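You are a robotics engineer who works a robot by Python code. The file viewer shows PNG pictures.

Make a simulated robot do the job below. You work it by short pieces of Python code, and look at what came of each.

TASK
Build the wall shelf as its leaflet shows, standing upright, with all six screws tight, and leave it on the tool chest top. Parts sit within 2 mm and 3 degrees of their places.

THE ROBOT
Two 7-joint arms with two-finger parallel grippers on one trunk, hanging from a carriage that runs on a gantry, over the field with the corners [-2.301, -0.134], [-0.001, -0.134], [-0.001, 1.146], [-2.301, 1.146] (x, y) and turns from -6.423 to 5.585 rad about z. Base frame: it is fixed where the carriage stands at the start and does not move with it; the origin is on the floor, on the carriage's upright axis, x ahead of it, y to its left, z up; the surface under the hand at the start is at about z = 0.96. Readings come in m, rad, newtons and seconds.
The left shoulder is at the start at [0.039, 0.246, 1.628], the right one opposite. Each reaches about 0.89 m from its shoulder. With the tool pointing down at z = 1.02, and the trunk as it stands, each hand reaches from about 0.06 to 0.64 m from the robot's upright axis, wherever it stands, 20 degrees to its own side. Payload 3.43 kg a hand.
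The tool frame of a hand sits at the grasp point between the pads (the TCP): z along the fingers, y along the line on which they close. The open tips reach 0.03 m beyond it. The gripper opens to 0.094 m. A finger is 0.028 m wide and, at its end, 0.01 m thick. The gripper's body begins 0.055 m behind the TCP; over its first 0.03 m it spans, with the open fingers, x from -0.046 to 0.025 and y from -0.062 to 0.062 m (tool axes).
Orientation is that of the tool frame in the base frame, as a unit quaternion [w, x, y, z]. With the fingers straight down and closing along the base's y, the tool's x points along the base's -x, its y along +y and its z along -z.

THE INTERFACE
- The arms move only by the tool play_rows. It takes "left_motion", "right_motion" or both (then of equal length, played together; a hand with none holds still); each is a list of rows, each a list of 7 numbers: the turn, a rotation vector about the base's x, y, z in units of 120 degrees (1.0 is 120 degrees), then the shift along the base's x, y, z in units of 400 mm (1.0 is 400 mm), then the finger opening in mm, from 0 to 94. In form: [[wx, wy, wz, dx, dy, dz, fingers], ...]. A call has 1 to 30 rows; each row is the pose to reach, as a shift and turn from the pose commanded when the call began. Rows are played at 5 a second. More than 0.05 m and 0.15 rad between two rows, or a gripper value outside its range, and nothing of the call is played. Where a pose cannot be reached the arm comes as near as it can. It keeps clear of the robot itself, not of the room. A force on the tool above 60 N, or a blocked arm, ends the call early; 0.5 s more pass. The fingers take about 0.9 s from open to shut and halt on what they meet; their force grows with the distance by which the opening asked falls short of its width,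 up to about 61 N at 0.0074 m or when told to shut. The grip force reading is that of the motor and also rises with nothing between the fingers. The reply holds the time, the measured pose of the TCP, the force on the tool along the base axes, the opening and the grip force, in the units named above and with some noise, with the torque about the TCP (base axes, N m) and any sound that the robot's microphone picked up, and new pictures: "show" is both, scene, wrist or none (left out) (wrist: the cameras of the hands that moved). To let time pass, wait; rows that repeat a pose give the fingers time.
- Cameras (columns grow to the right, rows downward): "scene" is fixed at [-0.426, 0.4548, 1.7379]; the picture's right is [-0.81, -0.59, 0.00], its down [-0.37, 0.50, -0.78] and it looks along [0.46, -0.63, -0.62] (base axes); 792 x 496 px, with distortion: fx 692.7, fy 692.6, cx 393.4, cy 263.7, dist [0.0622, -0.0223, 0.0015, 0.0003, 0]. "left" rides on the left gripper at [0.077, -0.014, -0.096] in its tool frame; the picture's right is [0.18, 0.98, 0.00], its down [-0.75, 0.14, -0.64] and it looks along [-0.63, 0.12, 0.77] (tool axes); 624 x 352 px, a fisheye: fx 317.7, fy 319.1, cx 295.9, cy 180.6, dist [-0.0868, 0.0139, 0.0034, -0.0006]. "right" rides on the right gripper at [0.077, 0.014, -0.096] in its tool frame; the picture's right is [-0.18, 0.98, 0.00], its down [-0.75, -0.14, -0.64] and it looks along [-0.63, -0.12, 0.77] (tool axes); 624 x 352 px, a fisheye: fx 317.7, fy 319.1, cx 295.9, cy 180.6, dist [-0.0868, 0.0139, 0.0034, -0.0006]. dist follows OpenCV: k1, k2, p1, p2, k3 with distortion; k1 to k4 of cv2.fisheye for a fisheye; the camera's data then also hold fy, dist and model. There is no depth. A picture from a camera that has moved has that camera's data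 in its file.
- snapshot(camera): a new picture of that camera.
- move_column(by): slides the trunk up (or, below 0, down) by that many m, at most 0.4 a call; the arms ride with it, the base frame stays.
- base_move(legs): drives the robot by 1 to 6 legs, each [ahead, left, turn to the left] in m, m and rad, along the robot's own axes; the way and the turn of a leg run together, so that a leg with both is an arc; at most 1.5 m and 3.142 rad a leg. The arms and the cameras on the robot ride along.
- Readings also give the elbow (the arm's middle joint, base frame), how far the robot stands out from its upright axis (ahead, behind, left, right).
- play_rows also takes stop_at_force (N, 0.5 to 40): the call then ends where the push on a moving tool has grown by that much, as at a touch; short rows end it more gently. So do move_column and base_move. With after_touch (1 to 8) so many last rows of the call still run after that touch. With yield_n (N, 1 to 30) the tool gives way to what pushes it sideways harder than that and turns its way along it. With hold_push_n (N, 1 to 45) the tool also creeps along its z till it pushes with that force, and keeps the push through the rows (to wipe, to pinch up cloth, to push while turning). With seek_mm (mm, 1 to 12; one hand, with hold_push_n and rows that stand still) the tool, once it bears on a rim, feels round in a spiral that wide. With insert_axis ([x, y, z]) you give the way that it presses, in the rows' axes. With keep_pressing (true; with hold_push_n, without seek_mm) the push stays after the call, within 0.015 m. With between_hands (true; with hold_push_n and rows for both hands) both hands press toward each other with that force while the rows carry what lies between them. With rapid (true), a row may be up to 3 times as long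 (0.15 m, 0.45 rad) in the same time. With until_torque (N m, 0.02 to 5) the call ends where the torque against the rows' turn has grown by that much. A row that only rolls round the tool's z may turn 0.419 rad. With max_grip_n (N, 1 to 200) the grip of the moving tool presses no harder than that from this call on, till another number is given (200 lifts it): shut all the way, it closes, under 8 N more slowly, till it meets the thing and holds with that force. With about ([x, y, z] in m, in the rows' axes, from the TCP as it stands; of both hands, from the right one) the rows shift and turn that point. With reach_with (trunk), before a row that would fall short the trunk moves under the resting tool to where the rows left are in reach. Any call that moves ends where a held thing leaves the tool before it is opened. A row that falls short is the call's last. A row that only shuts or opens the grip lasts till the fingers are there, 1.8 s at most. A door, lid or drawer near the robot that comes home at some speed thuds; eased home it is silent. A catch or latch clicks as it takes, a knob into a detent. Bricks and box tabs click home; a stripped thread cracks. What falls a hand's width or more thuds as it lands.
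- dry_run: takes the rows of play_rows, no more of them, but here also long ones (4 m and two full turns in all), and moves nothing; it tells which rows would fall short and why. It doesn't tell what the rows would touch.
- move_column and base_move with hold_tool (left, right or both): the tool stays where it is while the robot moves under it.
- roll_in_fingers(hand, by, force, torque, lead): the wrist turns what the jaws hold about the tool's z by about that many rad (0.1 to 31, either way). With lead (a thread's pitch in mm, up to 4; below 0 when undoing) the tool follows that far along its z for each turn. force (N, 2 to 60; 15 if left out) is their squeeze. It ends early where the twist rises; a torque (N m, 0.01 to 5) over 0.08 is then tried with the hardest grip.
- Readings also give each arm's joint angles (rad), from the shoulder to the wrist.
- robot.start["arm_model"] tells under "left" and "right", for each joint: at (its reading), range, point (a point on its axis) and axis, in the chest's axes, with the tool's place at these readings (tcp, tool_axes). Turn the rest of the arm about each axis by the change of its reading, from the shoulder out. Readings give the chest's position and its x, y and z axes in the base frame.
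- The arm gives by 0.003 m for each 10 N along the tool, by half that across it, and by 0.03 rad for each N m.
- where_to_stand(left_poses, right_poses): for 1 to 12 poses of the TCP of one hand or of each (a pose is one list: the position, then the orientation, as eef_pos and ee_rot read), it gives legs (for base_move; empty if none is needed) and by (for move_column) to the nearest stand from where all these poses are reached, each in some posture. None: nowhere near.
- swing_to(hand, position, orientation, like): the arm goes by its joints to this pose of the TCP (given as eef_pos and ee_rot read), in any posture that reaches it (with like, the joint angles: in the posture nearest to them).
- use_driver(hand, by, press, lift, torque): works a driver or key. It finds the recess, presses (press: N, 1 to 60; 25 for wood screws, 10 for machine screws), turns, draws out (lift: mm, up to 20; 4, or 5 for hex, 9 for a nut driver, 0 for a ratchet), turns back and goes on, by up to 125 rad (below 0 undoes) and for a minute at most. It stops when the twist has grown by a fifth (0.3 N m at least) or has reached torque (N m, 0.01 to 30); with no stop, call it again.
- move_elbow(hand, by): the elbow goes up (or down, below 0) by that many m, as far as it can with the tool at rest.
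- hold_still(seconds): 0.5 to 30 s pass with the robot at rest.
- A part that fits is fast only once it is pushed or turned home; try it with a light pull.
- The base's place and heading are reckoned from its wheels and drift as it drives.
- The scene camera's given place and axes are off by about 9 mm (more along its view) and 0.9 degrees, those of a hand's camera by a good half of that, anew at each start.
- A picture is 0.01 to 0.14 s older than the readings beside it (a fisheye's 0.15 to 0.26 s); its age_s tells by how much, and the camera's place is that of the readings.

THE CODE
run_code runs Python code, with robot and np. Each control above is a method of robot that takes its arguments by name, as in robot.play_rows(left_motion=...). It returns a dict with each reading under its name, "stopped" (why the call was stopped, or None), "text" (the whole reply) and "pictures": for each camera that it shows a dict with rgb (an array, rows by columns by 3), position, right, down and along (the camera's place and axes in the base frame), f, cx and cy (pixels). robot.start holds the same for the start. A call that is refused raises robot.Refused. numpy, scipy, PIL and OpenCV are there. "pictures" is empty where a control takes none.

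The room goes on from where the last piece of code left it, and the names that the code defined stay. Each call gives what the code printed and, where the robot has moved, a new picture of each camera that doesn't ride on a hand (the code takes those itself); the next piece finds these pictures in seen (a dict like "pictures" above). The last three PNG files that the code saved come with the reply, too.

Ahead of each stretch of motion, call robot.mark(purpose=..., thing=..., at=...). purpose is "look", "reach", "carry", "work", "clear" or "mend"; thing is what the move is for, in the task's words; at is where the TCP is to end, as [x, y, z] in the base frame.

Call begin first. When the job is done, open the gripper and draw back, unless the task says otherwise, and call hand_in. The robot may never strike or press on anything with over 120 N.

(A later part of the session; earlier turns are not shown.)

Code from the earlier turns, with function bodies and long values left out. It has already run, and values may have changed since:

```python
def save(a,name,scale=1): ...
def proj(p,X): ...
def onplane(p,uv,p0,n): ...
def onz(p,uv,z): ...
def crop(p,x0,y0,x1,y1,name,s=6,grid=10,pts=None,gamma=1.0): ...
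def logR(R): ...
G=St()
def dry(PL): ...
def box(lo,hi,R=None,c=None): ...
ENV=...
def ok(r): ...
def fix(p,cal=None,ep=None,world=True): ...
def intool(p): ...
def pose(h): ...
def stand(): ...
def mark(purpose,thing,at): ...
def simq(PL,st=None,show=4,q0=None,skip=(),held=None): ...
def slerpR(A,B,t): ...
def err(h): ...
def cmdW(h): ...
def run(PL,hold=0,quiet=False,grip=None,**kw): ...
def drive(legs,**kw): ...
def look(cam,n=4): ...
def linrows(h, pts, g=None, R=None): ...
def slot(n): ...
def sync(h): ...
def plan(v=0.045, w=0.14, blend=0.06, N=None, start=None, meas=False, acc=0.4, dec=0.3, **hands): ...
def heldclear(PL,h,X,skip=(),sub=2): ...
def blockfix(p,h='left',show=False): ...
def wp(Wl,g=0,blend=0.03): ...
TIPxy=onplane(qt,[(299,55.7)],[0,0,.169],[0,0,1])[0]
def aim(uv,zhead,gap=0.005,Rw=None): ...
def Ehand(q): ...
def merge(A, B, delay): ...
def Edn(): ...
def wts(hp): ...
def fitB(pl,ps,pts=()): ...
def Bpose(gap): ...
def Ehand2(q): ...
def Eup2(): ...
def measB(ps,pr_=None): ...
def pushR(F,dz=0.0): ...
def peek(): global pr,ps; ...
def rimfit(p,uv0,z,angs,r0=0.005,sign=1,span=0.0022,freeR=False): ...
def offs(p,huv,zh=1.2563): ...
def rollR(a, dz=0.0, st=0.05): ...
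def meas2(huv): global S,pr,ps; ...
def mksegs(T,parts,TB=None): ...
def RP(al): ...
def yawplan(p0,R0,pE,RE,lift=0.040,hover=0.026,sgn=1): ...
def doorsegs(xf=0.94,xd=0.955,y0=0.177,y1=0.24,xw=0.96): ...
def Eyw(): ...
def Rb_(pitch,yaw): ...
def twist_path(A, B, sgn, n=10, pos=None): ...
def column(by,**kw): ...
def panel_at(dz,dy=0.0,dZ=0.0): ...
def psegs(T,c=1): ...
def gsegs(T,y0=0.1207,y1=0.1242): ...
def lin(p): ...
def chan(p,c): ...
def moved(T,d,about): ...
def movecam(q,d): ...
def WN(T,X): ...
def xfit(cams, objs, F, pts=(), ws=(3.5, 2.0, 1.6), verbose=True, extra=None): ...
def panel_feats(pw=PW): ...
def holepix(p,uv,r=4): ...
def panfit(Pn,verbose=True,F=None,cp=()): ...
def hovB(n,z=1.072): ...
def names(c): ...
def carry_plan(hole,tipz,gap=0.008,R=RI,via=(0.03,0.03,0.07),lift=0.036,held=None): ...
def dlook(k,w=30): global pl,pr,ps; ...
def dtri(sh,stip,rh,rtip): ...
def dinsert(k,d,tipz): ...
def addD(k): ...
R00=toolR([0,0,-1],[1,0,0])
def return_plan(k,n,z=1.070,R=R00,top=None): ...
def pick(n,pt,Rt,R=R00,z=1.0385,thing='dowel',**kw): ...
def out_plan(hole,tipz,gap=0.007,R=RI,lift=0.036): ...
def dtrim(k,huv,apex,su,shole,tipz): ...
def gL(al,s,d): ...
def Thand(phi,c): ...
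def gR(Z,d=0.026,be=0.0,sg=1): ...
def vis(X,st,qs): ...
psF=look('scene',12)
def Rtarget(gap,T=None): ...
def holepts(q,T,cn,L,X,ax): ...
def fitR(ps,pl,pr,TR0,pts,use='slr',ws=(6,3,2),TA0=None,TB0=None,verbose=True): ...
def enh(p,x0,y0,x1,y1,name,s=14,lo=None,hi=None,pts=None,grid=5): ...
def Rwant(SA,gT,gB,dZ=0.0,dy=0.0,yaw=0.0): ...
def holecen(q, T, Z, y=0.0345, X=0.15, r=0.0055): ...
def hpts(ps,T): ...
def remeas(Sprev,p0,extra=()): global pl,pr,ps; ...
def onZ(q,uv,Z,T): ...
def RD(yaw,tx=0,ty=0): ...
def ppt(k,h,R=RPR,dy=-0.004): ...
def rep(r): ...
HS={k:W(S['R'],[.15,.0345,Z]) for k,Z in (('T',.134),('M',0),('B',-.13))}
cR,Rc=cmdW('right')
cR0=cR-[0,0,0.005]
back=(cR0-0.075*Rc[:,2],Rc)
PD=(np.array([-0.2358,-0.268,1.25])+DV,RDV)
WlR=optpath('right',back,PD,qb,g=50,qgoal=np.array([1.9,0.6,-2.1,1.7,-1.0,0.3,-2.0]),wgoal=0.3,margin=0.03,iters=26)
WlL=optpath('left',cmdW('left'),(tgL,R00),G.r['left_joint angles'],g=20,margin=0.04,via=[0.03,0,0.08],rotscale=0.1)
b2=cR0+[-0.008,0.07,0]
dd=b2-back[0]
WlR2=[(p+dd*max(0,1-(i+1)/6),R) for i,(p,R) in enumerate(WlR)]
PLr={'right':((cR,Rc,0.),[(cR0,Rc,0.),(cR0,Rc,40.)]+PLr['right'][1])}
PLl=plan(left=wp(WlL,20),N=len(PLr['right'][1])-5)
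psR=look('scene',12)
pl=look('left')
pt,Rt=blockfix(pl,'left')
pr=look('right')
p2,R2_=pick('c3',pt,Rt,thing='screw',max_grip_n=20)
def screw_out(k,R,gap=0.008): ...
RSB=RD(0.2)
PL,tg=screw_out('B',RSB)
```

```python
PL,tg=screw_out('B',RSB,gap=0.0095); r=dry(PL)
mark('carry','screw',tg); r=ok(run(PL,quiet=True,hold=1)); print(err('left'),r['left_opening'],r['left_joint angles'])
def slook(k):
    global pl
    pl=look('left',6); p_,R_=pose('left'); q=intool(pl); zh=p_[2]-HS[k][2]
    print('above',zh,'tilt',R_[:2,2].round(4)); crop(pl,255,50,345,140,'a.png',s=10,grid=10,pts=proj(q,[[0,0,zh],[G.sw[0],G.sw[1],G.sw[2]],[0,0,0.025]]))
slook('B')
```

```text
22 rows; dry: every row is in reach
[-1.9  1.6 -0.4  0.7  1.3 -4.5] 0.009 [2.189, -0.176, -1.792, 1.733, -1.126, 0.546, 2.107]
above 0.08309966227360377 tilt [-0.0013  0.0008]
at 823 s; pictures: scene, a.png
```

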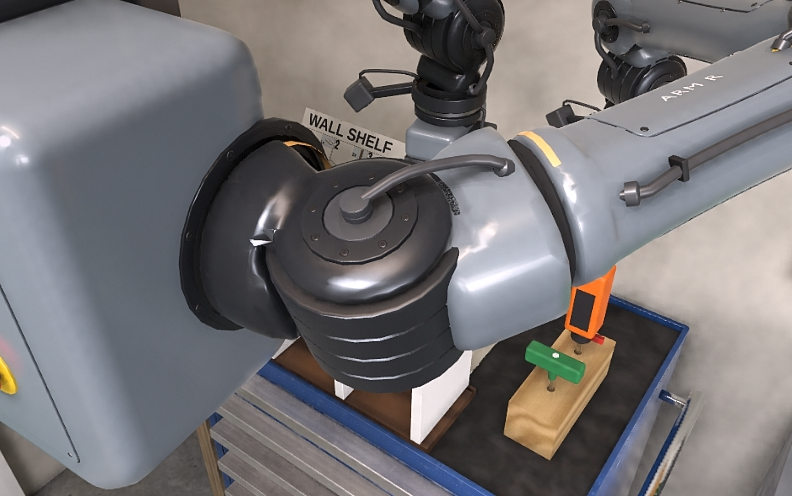

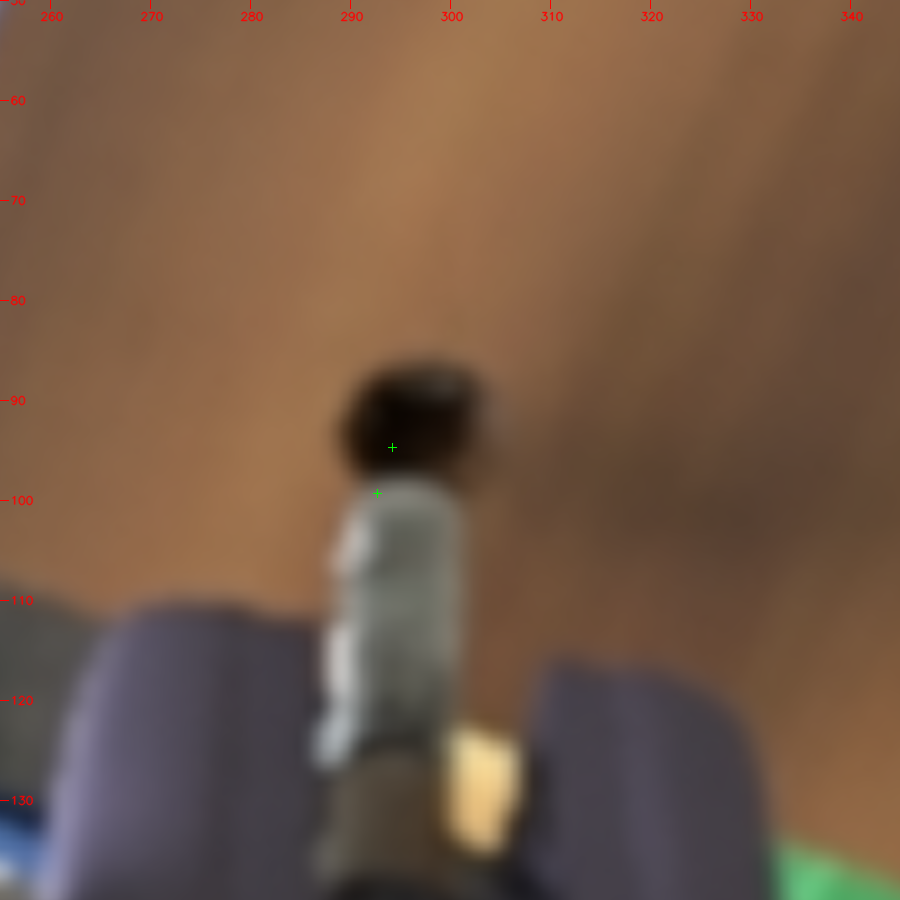

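```python
def sinsert(k,huv,tuv,depth=0.0205):
    p_,R_=pose('left'); q=intool(pl); zh=p_[2]-HS[k][2]; X=onplane(q,[huv],[0,0,zh],[0,0,1])[0]; D=onplane(q,[tuv],[0,0,G.sw[2]],[0,0,1])[0]; d=R_@(X-D); gap=-d[2]; d[2]=0
    print('hole',X,'tip',D,'move',d*1000,'gap',gap); c0=cmdW('left')[0]; mark('work','screw',HS[k]+[0,0,0.059])
    r=run(linrows('left',[(c0+d+[0,0,-(gap-0.004)],0.004),(c0+d+[0,0,-gap-depth],0.004)]),stop_at_force=4,quiet=True); print(r['stopped'],r['left_force'],r['left_opening'],'tip depth',HS[k][2]-(pose('left')[0][2]-G.sw[2])); return r
r=sinsert('B',(297.3,93.3),(295.3,100.5)); slook('B')
```

```text
hole [0.0013 0.0017 0.0831] tip [-0.0004  0.0008  0.0754] move [ 1.8241 -0.6008  0.    ] gap 0.00768857957899181
stopped in row 9 (left hand): the force on the tool changed by as much as was asked; the commanded pose now lies on the row's line, as far along as the tool got [-0.1, 1.1, -0.5] 0.009 tip depth 0.01777421989308836
above 0.05763974729940746 tilt [-0.0018  0.0014]
at 826 s; pictures: scene, a.png
```

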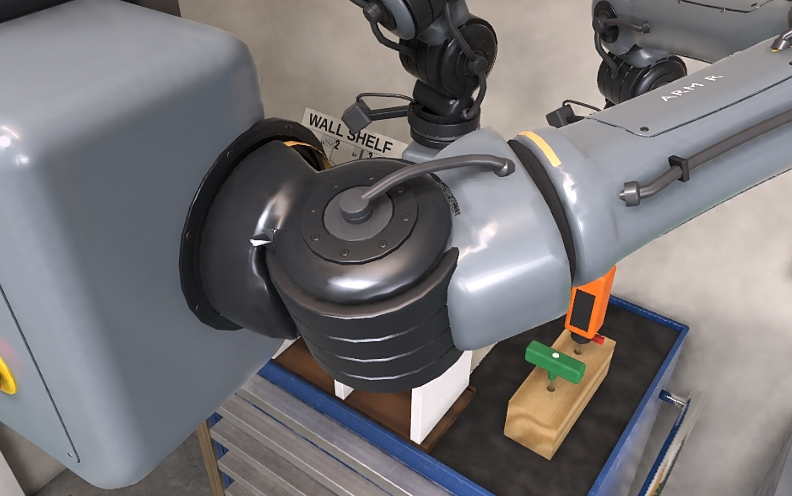

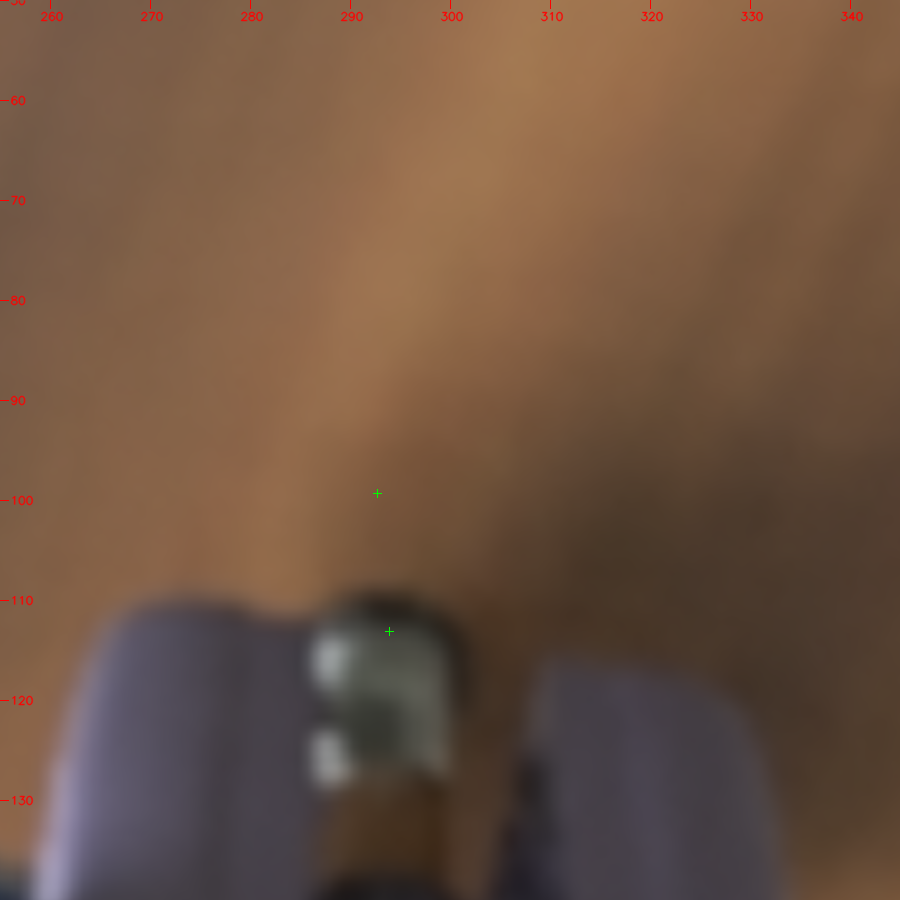

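```python
def screw_back(k,n):
    p0,R0=cmdW('left'); G.held['left']=None; ENV['s_'+k]=box(HS[k]-[.006,.006,0],HS[k]+[.006,.006,.035])
    tg=np.r_[slot(n)[:2],1.072]+[-0.0045,0.001,0]; up=p0+[0,0,0.022]; m1=np.array([max(0.28,up[0]+0.1),-0.12,1.335]); m2=np.array([tg[0]+0.012,tg[1]+0.025,1.20])
    PL=plan(start={'left':(p0,R0,20.)},left=[(up,R0,20,0.008,0.02),(m1,slerpR(R0,R00,0.7),20,0.09),(m2,R00,20,0.07),(tg,R00,20)])
    return {'left':((p0,R0,0.),[(p0,R0,20.)]+PL['left'][1])},tg
PL,tg=screw_back('B','b5'); simq(PL,show=3); dry(PL)
mark('reach','screw',tg-[0,0,0.033]); r=ok(run(PL,quiet=True,hold=1))
pl=look('left'); pt,Rt=blockfix(pl,'left'); print(pt,slot('b5')); save(pl['rgb'],'a.png',1.5)
```

```text
left
  2 [-0.099 -0.074  1.338] e0.000 mg0.28 [ 2.18 -0.12 -1.8   1.79 -1.13  0.52  2.1 ] el[ 0.18 -0.04  1.69] s_B 0.015 oth0.10 cg0.165 
  5 [ 0.017 -0.088  1.337] e0.000 mg0.34 [ 2.2   0.2  -1.87  2.06 -1.12  0.46  1.97] el[ 0.29 -0.04  1.69] w_R 0.046 oth0.17 cg0.170 
  8 [ 0.145 -0.104  1.336] e0.000 mg0.30 [ 2.27  0.54 -2.03  2.21 -1.16  0.43  1.67] el[0.4  0.01 1.69] w_R 0.044 oth0.26 cg0.174 
  11 [ 0.27  -0.129  1.323] e0.000 mg0.22 [ 2.33  0.82 -2.23  2.15 -1.24  0.37  1.24] el[0.48 0.06 1.66] w_R 0.091 oth0.36 cg0.181 
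  14 [ 0.362 -0.194  1.261] e0.000 mg0.18 [ 2.2   0.85 -2.39  1.83 -1.16  0.3   0.85] el[0.49 0.05 1.62] leaf 0.106 oth0.38 cg0.188 
  17 [ 0.423 -0.257  1.171] e0.000 mg0.11 [ 1.93  0.74 -2.45  1.43 -0.98  0.35  0.62] el[ 0.47 -0.    1.57] leaf 0.062 oth0.38 cg0.190 
  20 [ 0.418 -0.278  1.079] e0.000 mg0.12 [ 1.69  0.63 -2.45  1.2  -0.83  0.35  0.62] el[ 0.44 -0.04  1.51] block 0.029 oth0.38 cg0.190 
  21 [ 0.418 -0.279  1.072] e0.000 mg0.12 [ 1.67  0.61 -2.44  1.18 -0.82  0.36  0.62] el[ 0.44 -0.04  1.51] block 0.022 oth0.38 cg0.190 
22 rows; dry: every row is in reach
14 marks [0. 4.]
shift [ 3.14 -1.13  1.25 -2.65 -0.12 -9.35] sd [0.36 0.36 0.38 1.77 1.87 1.28] res [-0.3 -0.4 -0.4 -0.4 -0.2 -0.3 -0.1 -0.1 -0.  -0.3 -0.   0.4 -0.1 -0.3  0.2 -0.2  0.1 -0.   0.2  0.2  0.3  0.1 -0.2 -0.   0.4  0.4 -0.4  0.8]
[ 0.4218 -0.2786  1.0738] [ 0.4223 -0.2802  1.015 ]
at 832 s; pictures: scene, a.png
```

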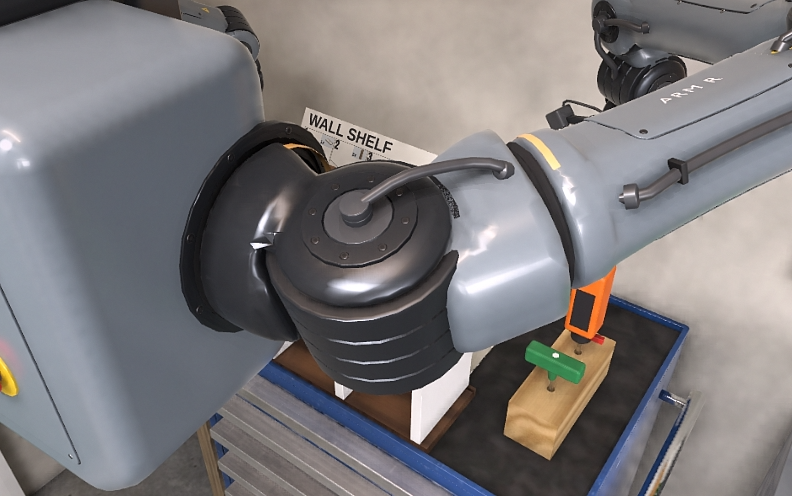

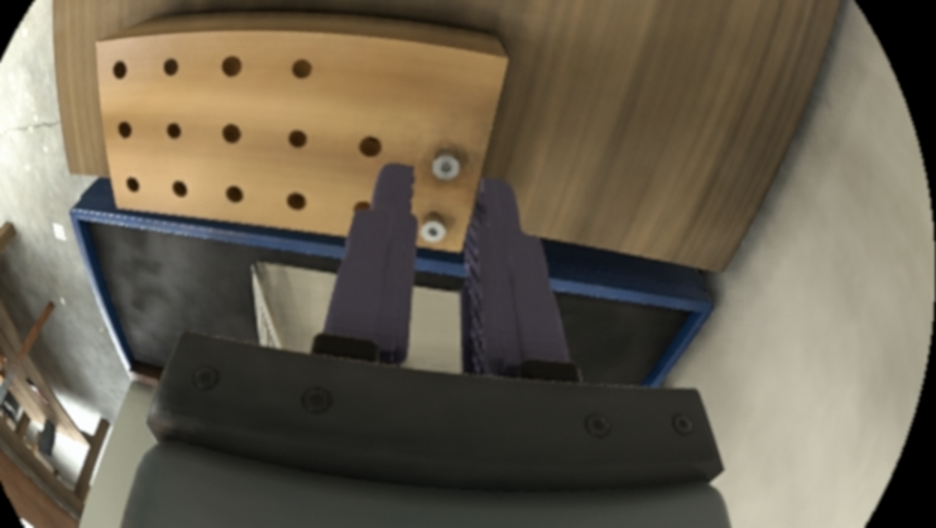

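```python
p2,R2_=pick('b5',pt,Rt,thing='screw',max_grip_n=20); G.sw=R2_.T@(np.r_[slot('b5')[:2],0.9646]-p2); print('tip in tool',G.sw)
assert 0.008<G.r['left_opening']<0.0105
G.held['left']=np.array([[0,0,0.074],[0,0,0.055],[0,0,0.04]])
PL,tg=screw_out('M',RSB,gap=0.008); heldclear(PL,'left',G.held['left'],skip=('block','table')); r=dry(PL)
mark('carry','screw',tg); r=ok(run(PL,quiet=True,hold=1)); print(err('left'),r['left_opening']); slook('M')
```

```text
13 marks [0. 6.]
shift [ 3.64 -1.15  0.46 -2.53 -0.34 -8.56] sd [0.31 0.29 0.37 1.71 1.81 1.32] res [-0.3 -0.5 -0.4 -0.5 -0.2 -0.3 -0.2 -0.2 -0.1 -0.3  0.1  0.6 -0.  -0.3  0.1 -0.1  0.1  0.   0.   0.3  0.3  0.2 -0.2 -0.   0.4  0.6]
gripped 0.0088 true [ 0.4216 -0.2805  1.0369] F [0.9, 0.1, 0.1]
tip in tool [ 0.0009 -0.0002  0.0723]
0:comb 78 1:comb 78 2:comb 78 3:comb 85 4:leaf 98 5:leaf 98 6:leaf 107 7:leaf 122 8:leaf 143 9:w_R 146 10:w_R 112 11:w_R 75 12:w_R 39 13:w_R 27 14:w_R 27 15:w_R 27 16:w_R 24 17:w_R 11 18:w_R 6
19 rows; dry: every row is in reach
[-1.1  0.2  0.3 -0.8 -1.8  4.3] 0.0088
above 0.08233471581645868 tilt [ 0.0018 -0.0007]
at 838 s; pictures: scene, a.png
```

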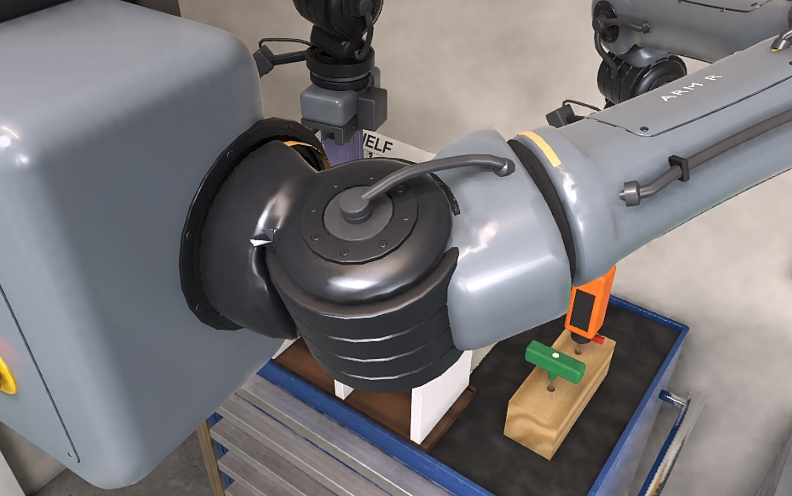

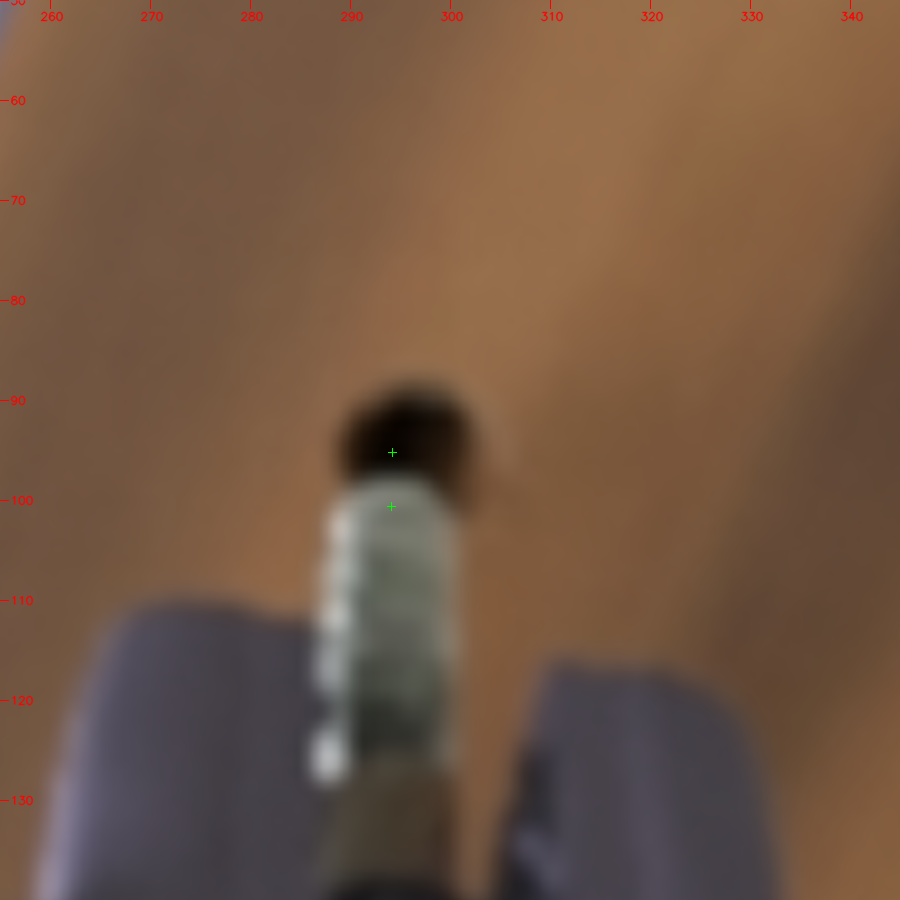

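```python
G.sw[2]=0.0735
r=sinsert('M',(296.8,95.7),(294.3,100.5)); slook('M')
```

```text
hole [-0.0001  0.0017  0.0823] tip [0.0004 0.     0.0735] move [-0.1438 -1.7105  0.    ] gap 0.008833707400723685
None [-1.2, -1.2, 2.9] 0.0088 tip depth 0.019985461932680693
above 0.053514538067319206 tilt [ 0.001  -0.0015]
at 840 s; pictures: scene, a.png
```

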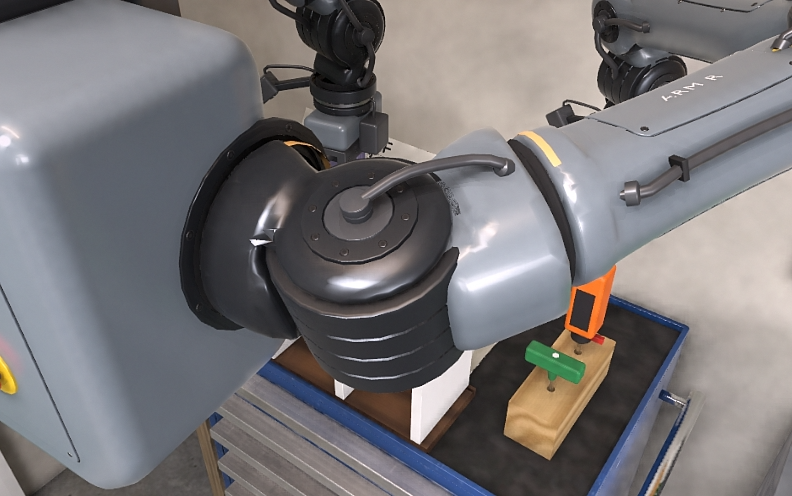

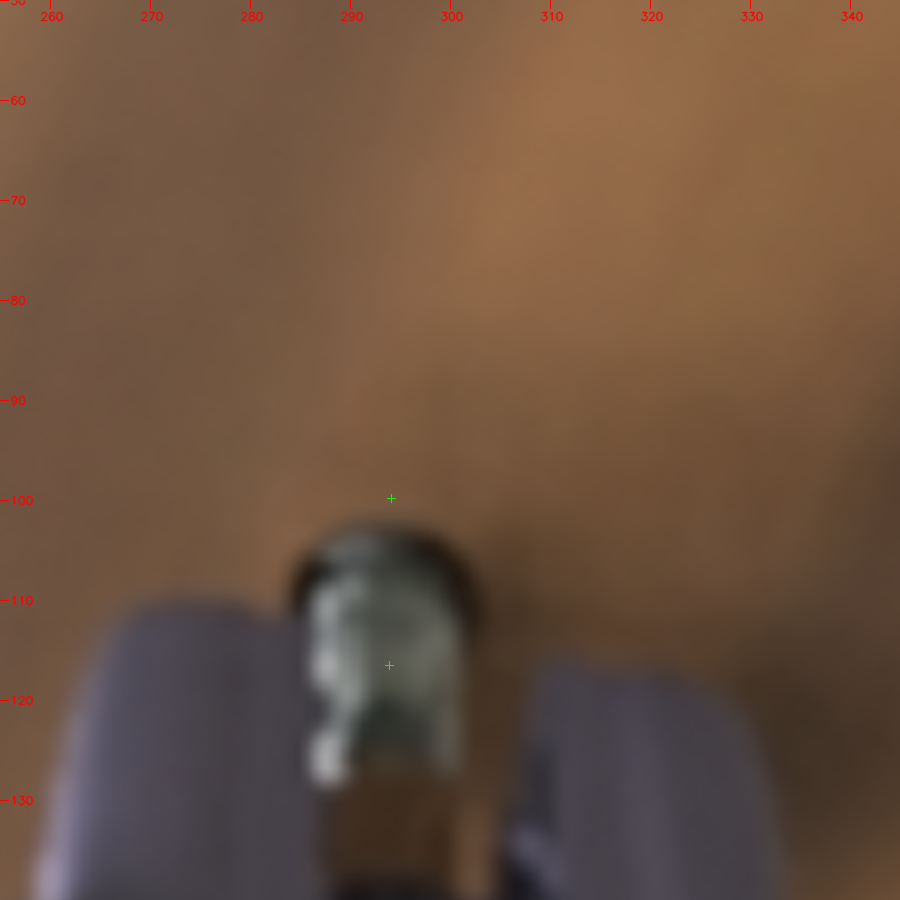

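```python
slook('M'); print(pose('left')[0]-HS['M'],err('left'))
```

```text
above 0.053514538067319206 tilt [ 0.001  -0.0015]
[-0.0015 -0.0022  0.0535] [-0.5 -0.1  0.8 -1.5 -1.   4.6]
at 840 s; pictures: a.png
```

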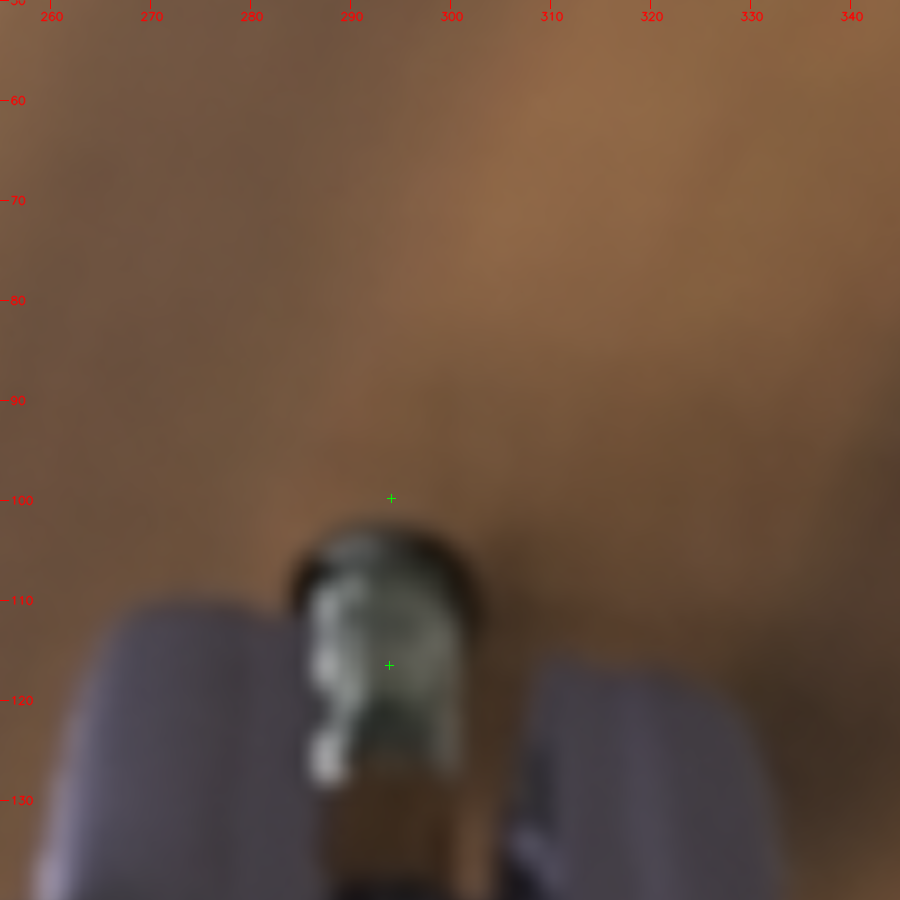

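```python
PL,tg=screw_back('M','a5'); simq(PL,show=4); dry(PL)
mark('reach','screw',tg-[0,0,0.033]); r=ok(run(PL,quiet=True,hold=2))
pl=look('left'); pt,Rt=blockfix(pl,'left'); print(pt,slot('a5')); save(pl['rgb'],'a.png',1.5); ps=look('scene'); crop(ps,300,120,420,200,'b.png',s=8)
```

```text
left
  3 [ 0.063 -0.082  1.334] e0.000 mg0.34 [ 2.22  0.32 -1.91  2.17 -1.12  0.44  1.96] el[ 0.34 -0.03  1.69] s_M 0.026 oth0.20 cg0.171 
  7 [ 0.238 -0.117  1.33 ] e0.000 mg0.24 [ 2.32  0.76 -2.17  2.21 -1.22  0.39  1.38] el[0.47 0.05 1.67] w_R 0.066 oth0.34 cg0.179 
  11 [ 0.36  -0.209  1.245] e0.000 mg0.18 [ 2.14  0.81 -2.39  1.77 -1.12  0.3   0.84] el[0.49 0.03 1.62] leaf 0.085 oth0.38 cg0.188 
  15 [ 0.391 -0.274  1.101] e0.000 mg0.13 [ 1.75  0.62 -2.43  1.31 -0.86  0.32  0.69] el[ 0.44 -0.04  1.53] leaf 0.025 oth0.38 cg0.189 
  17 [ 0.388 -0.279  1.072] e0.000 mg0.14 [ 1.67  0.58 -2.43  1.23 -0.82  0.32  0.68] el[ 0.43 -0.05  1.51] leaf 0.016 oth0.38 cg0.189 
18 rows; dry: every row is in reach
12 marks [1. 7.]
shift [ 4.83 -0.22  2.35 -2.35 -0.39 -9.49] sd [0.36 0.35 0.35 1.8  1.95 1.24] res [-0.1 -0.5 -0.3 -0.5 -0.2 -0.4 -0.1 -0.3  0.3  0.4  0.  -0.3  0.1 -0.1  0.3  0.1  0.  -0.  -0.1  0.2  0.1  0.6 -0.5  0.4]
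[ 0.3885 -0.2789  1.0743] [ 0.3923 -0.2801  1.0149]
at 844 s; pictures: scene, a.png, b.png
```

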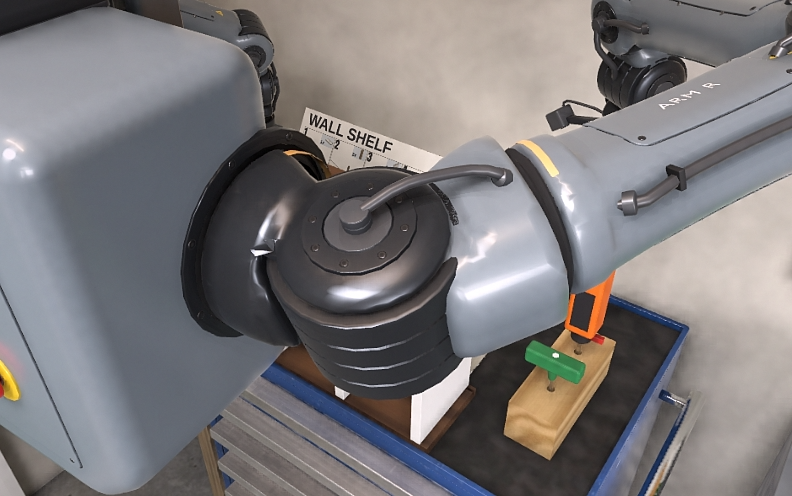

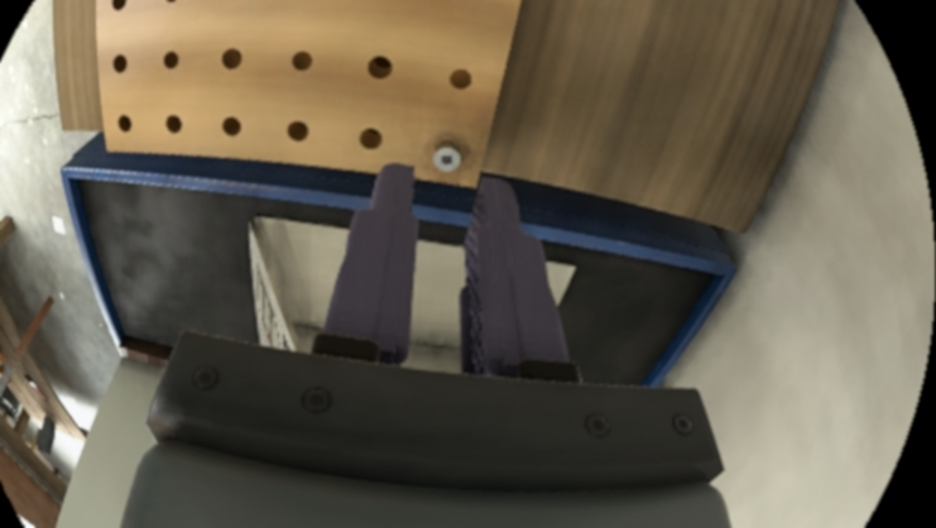

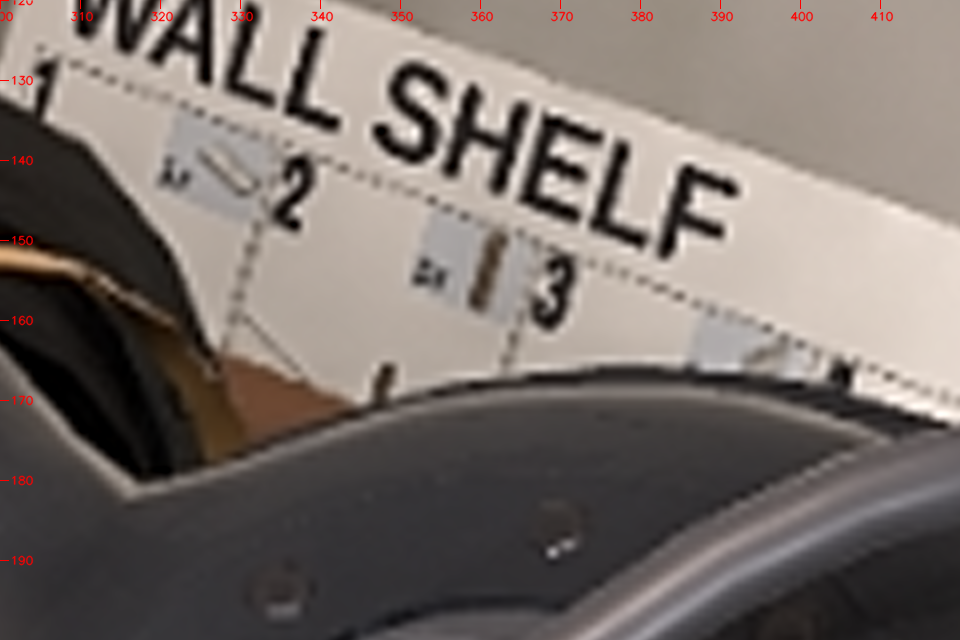

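```python
p2,R2_=pick('a5',pt,Rt,thing='screw',max_grip_n=20); G.sw=R2_.T@(np.r_[slot('a5')[:2],0.9646]-p2); print('tip in tool',G.sw)
assert 0.008<G.r['left_opening']<0.0105
G.held['left']=np.array([[0,0,0.074],[0,0,0.055],[0,0,0.04]])
p0,R0=cmdW('left'); tg=HS['T']+[0,-0.0008,0.082]
PL=plan(left=[(p0+[0,0,0.035],R0,None,0.001,0.02),(p0+[0,0,0.052],R0,None,0.012),(np.array([p0[0]+0.005,-0.22,1.21]),R0,None,0.08),(np.array([0.28,-0.11,tg[2]+0.018]),slerpR(R0,RSB,0.6),None,0.08),(tg+[0.02,0,0.018],RSB,None,0.02),(tg,RSB,None)])
simq(PL,show=3); r=dry(PL)
mark('carry','screw',tg); r=ok(run(PL,quiet=True,hold=2)); print(err('left'),r['left_opening']); slook('T')
```

```text
11 marks [0. 7.]
shift [ 3.63 -0.97  0.72 -3.07 -0.06 -8.35] sd [0.31 0.28 0.35 1.76 1.88 1.3 ] res [-0.1 -0.4 -0.2 -0.6 -0.1 -0.3 -0.  -0.2  0.  -0.4 -0.1  0.7  0.1 -0.2  0.1  0.1  0.2  0.4 -0.1  0.1 -0.1  0.4]
gripped 0.0087 true [ 0.3934 -0.2804  1.0369] F [0.8, -0.8, 0.7]
tip in tool [-0.001  -0.0003  0.0723]
left
  2 [ 0.392 -0.278  1.091] e0.000 mg0.40 [ 1.62  0.68 -2.16  1.22 -1.05  0.22  0.54] el[ 0.45 -0.03  1.49] leaf 0.023 oth0.38 cg0.189 | held block -0.003
  5 [ 0.388 -0.222  1.201] e0.000 mg0.21 [ 1.87  0.9  -2.11  1.62 -1.26  0.17  0.65] el[0.5  0.03 1.55] leaf 0.059 oth0.38 cg0.187 | held leaf 0.084
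  8 [ 0.33  -0.157  1.295] e0.000 mg0.01 [ 2.07  0.97 -2.    1.98 -1.46  0.25  0.98] el[0.52 0.06 1.58] w_R 0.142 oth0.38 cg0.177 | held leaf 0.146
  11 [ 0.24  -0.097  1.358] e0.000 mg0.02 [ 2.23  0.85 -1.9   2.24 -1.45  0.44  1.44] el[0.49 0.05 1.64] w_R 0.086 oth0.36 cg0.165 | held w_R 0.074
  14 [ 0.155 -0.072  1.346] e0.000 mg0.12 [ 2.17  0.64 -1.81  2.3  -1.34  0.44  1.8 ] el[0.43 0.01 1.65] w_R 0.054 oth0.29 cg0.166 | held w_R 0.010
  15 [ 0.149 -0.072  1.341] e0.000 mg0.13 [ 2.16  0.62 -1.81  2.3  -1.33  0.42  1.82] el[0.43 0.   1.65] w_R 0.049 oth0.28 cg0.167 | held w_R 0.005
16 rows; dry: every row is in reach
[ 0.4  1.9 -0.2 -1.1 -1.9  3.4] 0.0087
above 0.08183603769231307 tilt [ 0.0019 -0.0011]
at 851 s; pictures: scene, a.png
```

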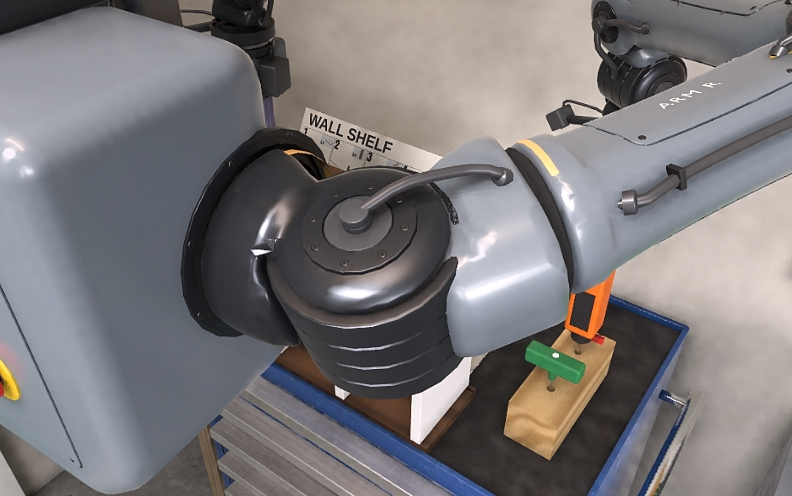

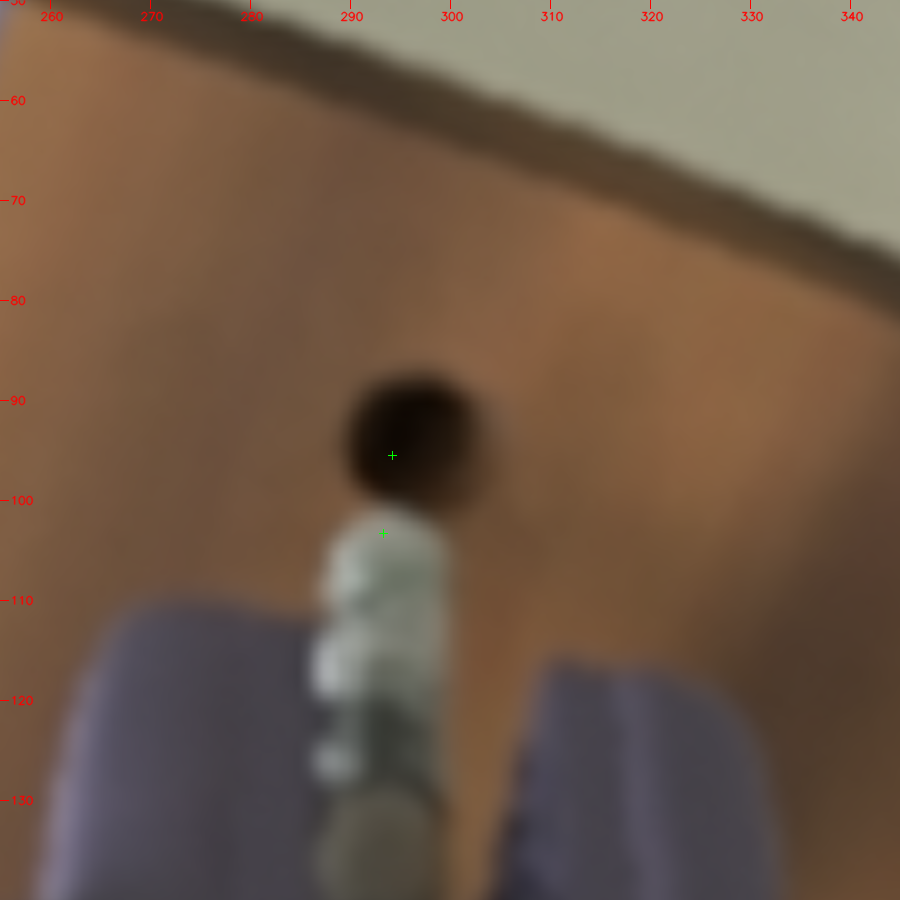

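```python
G.sw[2]=0.073
r=sinsert('T',(297.5,94.6),(294.0,103.6),depth=0.022); slook('T'); pr=look('right'); save(pr['rgb'],'b.png',1.5)
```

```text
hole [0.001  0.0019 0.0818] tip [-0.0015  0.0002  0.073 ] move [ 2.7737 -1.2099  0.    ] gap 0.008829503596921648
stopped in row 9 (left hand): the force on the tool changed by as much as was asked; the commanded pose now lies on the row's line, as far along as the tool got [-0.5, 0.2, 1.7] 0.0087 tip depth 0.02034389170715456
above 0.052656108292845394 tilt [ 0.0003 -0.0016]
at 853 s; pictures: scene, a.png, b.png
```

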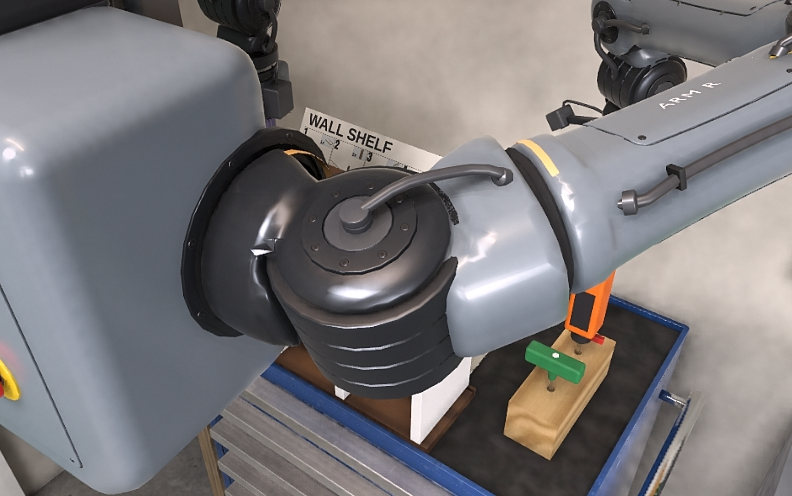

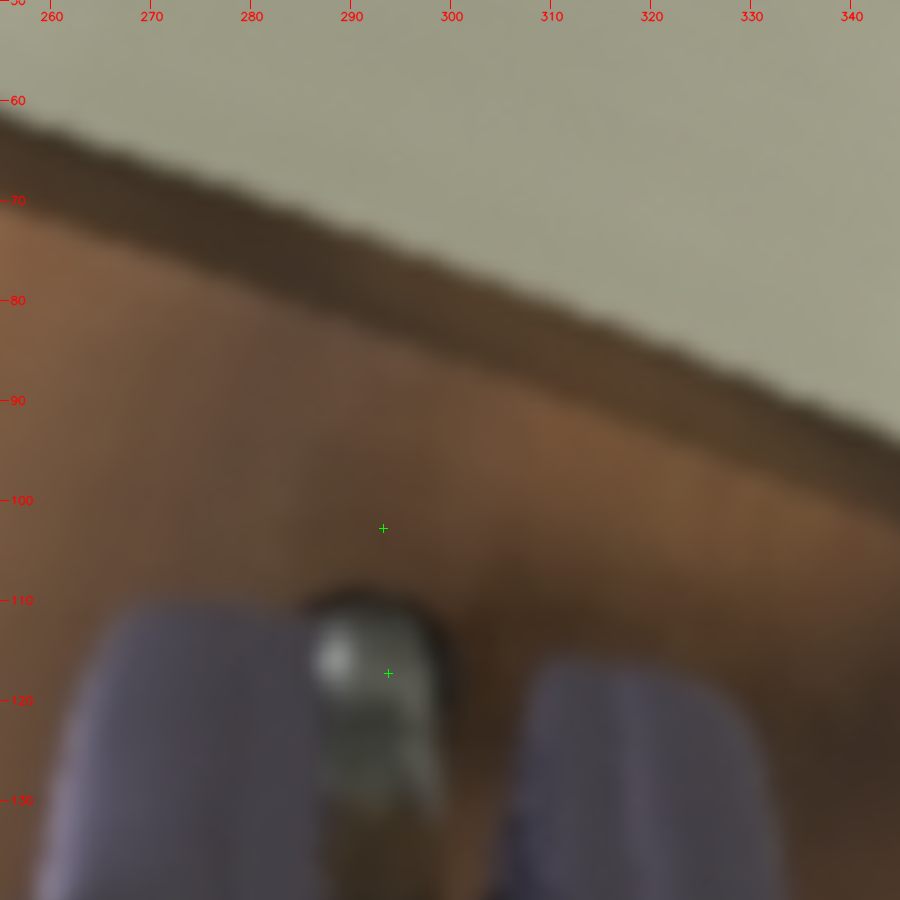

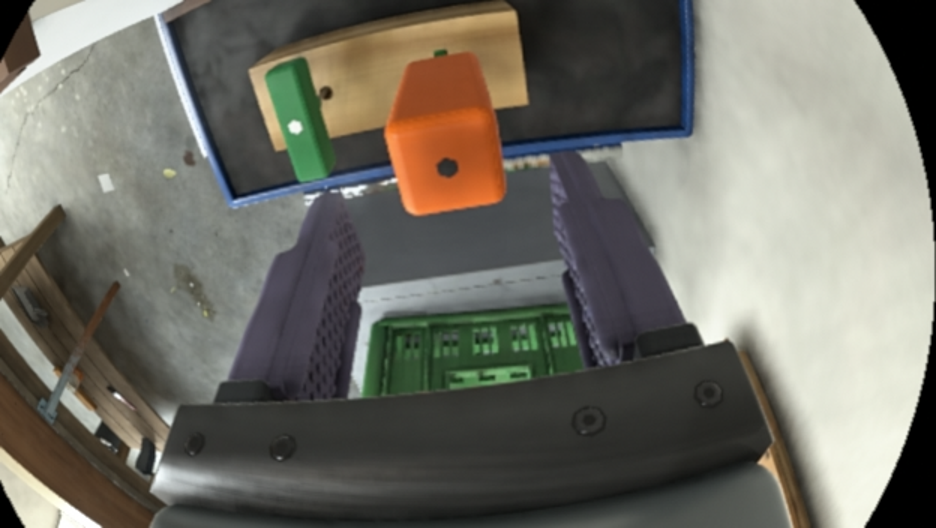

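```python
pr=look('right',6); qr=fix(pr); print(pose('right')[0],err('right'),stand())
crop(pr,245,20,350,150,'a.png',s=7,grid=10); crop(psF,560,245,625,365,'b.png',s=8,grid=10)
print(onz(qr,[(298.5,111.3)],1.183))
for l in G.log:
    if 'right_opening' in l and 0.035<l['right_opening']<0.05 and l['right_grasp_force']>30 and l['right_eef_pos'][0]<-0.22: print(l['time_s'],l['right_eef_pos'],l['right_ee_rot'],l['right_opening'],l['right_force'],l['chest position'])
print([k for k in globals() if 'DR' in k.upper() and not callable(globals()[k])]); print(TIPxy)
```

```text
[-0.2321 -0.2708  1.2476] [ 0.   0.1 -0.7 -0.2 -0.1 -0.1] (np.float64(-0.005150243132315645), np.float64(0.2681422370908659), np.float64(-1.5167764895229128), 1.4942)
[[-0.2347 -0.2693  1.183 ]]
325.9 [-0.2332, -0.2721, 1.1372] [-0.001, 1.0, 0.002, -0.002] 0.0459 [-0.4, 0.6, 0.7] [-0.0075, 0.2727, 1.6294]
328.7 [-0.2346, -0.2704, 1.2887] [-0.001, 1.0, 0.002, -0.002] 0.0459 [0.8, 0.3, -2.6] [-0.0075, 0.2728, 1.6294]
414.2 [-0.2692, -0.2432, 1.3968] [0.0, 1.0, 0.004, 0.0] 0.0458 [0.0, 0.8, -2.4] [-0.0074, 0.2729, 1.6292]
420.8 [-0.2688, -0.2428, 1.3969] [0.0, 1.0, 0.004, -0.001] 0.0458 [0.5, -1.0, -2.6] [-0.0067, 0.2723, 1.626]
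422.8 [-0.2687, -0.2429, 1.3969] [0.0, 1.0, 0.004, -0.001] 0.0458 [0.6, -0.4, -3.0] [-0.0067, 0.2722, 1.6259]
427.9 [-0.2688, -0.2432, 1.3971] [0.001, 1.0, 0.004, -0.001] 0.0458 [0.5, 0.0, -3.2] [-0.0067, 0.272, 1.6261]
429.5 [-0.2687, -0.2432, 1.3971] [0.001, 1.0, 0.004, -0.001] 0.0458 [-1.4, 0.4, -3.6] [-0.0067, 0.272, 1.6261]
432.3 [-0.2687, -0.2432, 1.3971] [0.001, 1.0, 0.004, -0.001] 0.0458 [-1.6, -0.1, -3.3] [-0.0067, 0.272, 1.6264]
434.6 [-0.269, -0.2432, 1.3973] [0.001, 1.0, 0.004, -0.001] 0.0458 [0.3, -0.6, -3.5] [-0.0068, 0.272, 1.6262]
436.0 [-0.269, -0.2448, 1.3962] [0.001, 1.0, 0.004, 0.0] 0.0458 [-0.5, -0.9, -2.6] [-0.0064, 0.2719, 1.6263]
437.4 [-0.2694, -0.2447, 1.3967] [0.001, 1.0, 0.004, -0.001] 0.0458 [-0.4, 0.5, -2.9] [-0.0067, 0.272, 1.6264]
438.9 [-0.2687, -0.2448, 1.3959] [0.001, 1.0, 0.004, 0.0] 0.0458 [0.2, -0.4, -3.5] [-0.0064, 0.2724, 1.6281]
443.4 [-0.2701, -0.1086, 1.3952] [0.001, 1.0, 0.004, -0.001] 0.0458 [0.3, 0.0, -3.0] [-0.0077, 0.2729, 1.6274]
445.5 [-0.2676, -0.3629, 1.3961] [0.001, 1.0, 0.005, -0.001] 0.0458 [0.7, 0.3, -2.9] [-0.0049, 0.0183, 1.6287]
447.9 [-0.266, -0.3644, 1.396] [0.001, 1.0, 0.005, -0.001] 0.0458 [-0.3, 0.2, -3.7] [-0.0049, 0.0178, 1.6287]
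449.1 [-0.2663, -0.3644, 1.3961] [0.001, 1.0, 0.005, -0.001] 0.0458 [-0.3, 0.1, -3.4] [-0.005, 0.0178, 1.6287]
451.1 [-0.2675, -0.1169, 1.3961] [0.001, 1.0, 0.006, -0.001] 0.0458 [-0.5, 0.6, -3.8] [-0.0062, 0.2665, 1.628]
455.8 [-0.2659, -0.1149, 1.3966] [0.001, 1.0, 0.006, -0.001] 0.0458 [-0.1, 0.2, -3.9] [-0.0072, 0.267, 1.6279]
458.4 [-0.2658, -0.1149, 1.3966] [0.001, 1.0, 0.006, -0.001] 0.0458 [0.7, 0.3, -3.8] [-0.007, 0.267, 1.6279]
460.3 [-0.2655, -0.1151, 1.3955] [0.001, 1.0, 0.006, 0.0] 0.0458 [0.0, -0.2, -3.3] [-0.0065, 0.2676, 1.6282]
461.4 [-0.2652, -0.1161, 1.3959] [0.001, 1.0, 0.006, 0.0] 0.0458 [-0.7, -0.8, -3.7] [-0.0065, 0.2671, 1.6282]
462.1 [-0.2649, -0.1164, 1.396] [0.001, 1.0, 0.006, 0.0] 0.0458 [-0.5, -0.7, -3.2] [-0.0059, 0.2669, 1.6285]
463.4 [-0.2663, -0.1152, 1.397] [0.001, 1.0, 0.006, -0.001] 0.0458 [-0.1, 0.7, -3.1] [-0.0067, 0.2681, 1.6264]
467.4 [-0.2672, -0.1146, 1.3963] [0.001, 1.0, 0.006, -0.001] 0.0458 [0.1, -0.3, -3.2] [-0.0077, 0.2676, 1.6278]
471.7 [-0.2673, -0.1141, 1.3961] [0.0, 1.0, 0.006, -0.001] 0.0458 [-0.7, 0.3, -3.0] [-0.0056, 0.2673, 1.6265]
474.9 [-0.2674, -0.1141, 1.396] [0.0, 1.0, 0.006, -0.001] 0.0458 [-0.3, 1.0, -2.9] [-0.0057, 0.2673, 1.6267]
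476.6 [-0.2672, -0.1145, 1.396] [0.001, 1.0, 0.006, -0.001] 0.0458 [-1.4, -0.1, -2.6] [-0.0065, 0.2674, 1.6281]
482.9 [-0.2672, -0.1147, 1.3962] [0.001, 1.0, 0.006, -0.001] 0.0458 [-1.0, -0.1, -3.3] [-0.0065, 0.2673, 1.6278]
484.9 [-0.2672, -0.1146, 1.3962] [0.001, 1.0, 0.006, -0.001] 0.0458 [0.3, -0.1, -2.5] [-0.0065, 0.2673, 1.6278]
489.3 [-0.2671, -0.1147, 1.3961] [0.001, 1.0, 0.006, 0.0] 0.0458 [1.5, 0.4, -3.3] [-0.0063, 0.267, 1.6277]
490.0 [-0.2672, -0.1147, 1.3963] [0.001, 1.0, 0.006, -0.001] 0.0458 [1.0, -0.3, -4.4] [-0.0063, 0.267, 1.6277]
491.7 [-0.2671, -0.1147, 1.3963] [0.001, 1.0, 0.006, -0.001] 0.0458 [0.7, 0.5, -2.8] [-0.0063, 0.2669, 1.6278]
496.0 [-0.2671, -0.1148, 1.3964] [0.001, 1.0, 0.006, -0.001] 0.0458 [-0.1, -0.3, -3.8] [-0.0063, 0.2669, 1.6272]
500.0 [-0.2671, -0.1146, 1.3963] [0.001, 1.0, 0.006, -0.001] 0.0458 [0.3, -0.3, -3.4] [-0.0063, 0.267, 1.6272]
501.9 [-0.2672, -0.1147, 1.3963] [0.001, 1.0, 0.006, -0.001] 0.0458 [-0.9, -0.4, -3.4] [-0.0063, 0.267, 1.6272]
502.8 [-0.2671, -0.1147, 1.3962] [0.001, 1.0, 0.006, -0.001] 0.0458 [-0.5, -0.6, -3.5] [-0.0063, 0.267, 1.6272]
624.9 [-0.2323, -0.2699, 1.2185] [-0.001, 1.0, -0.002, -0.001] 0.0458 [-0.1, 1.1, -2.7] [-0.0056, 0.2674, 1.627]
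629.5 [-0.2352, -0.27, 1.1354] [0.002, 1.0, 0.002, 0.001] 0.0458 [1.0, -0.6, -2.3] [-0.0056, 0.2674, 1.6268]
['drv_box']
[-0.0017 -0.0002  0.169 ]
at 853 s; pictures: a.png, b.png
```

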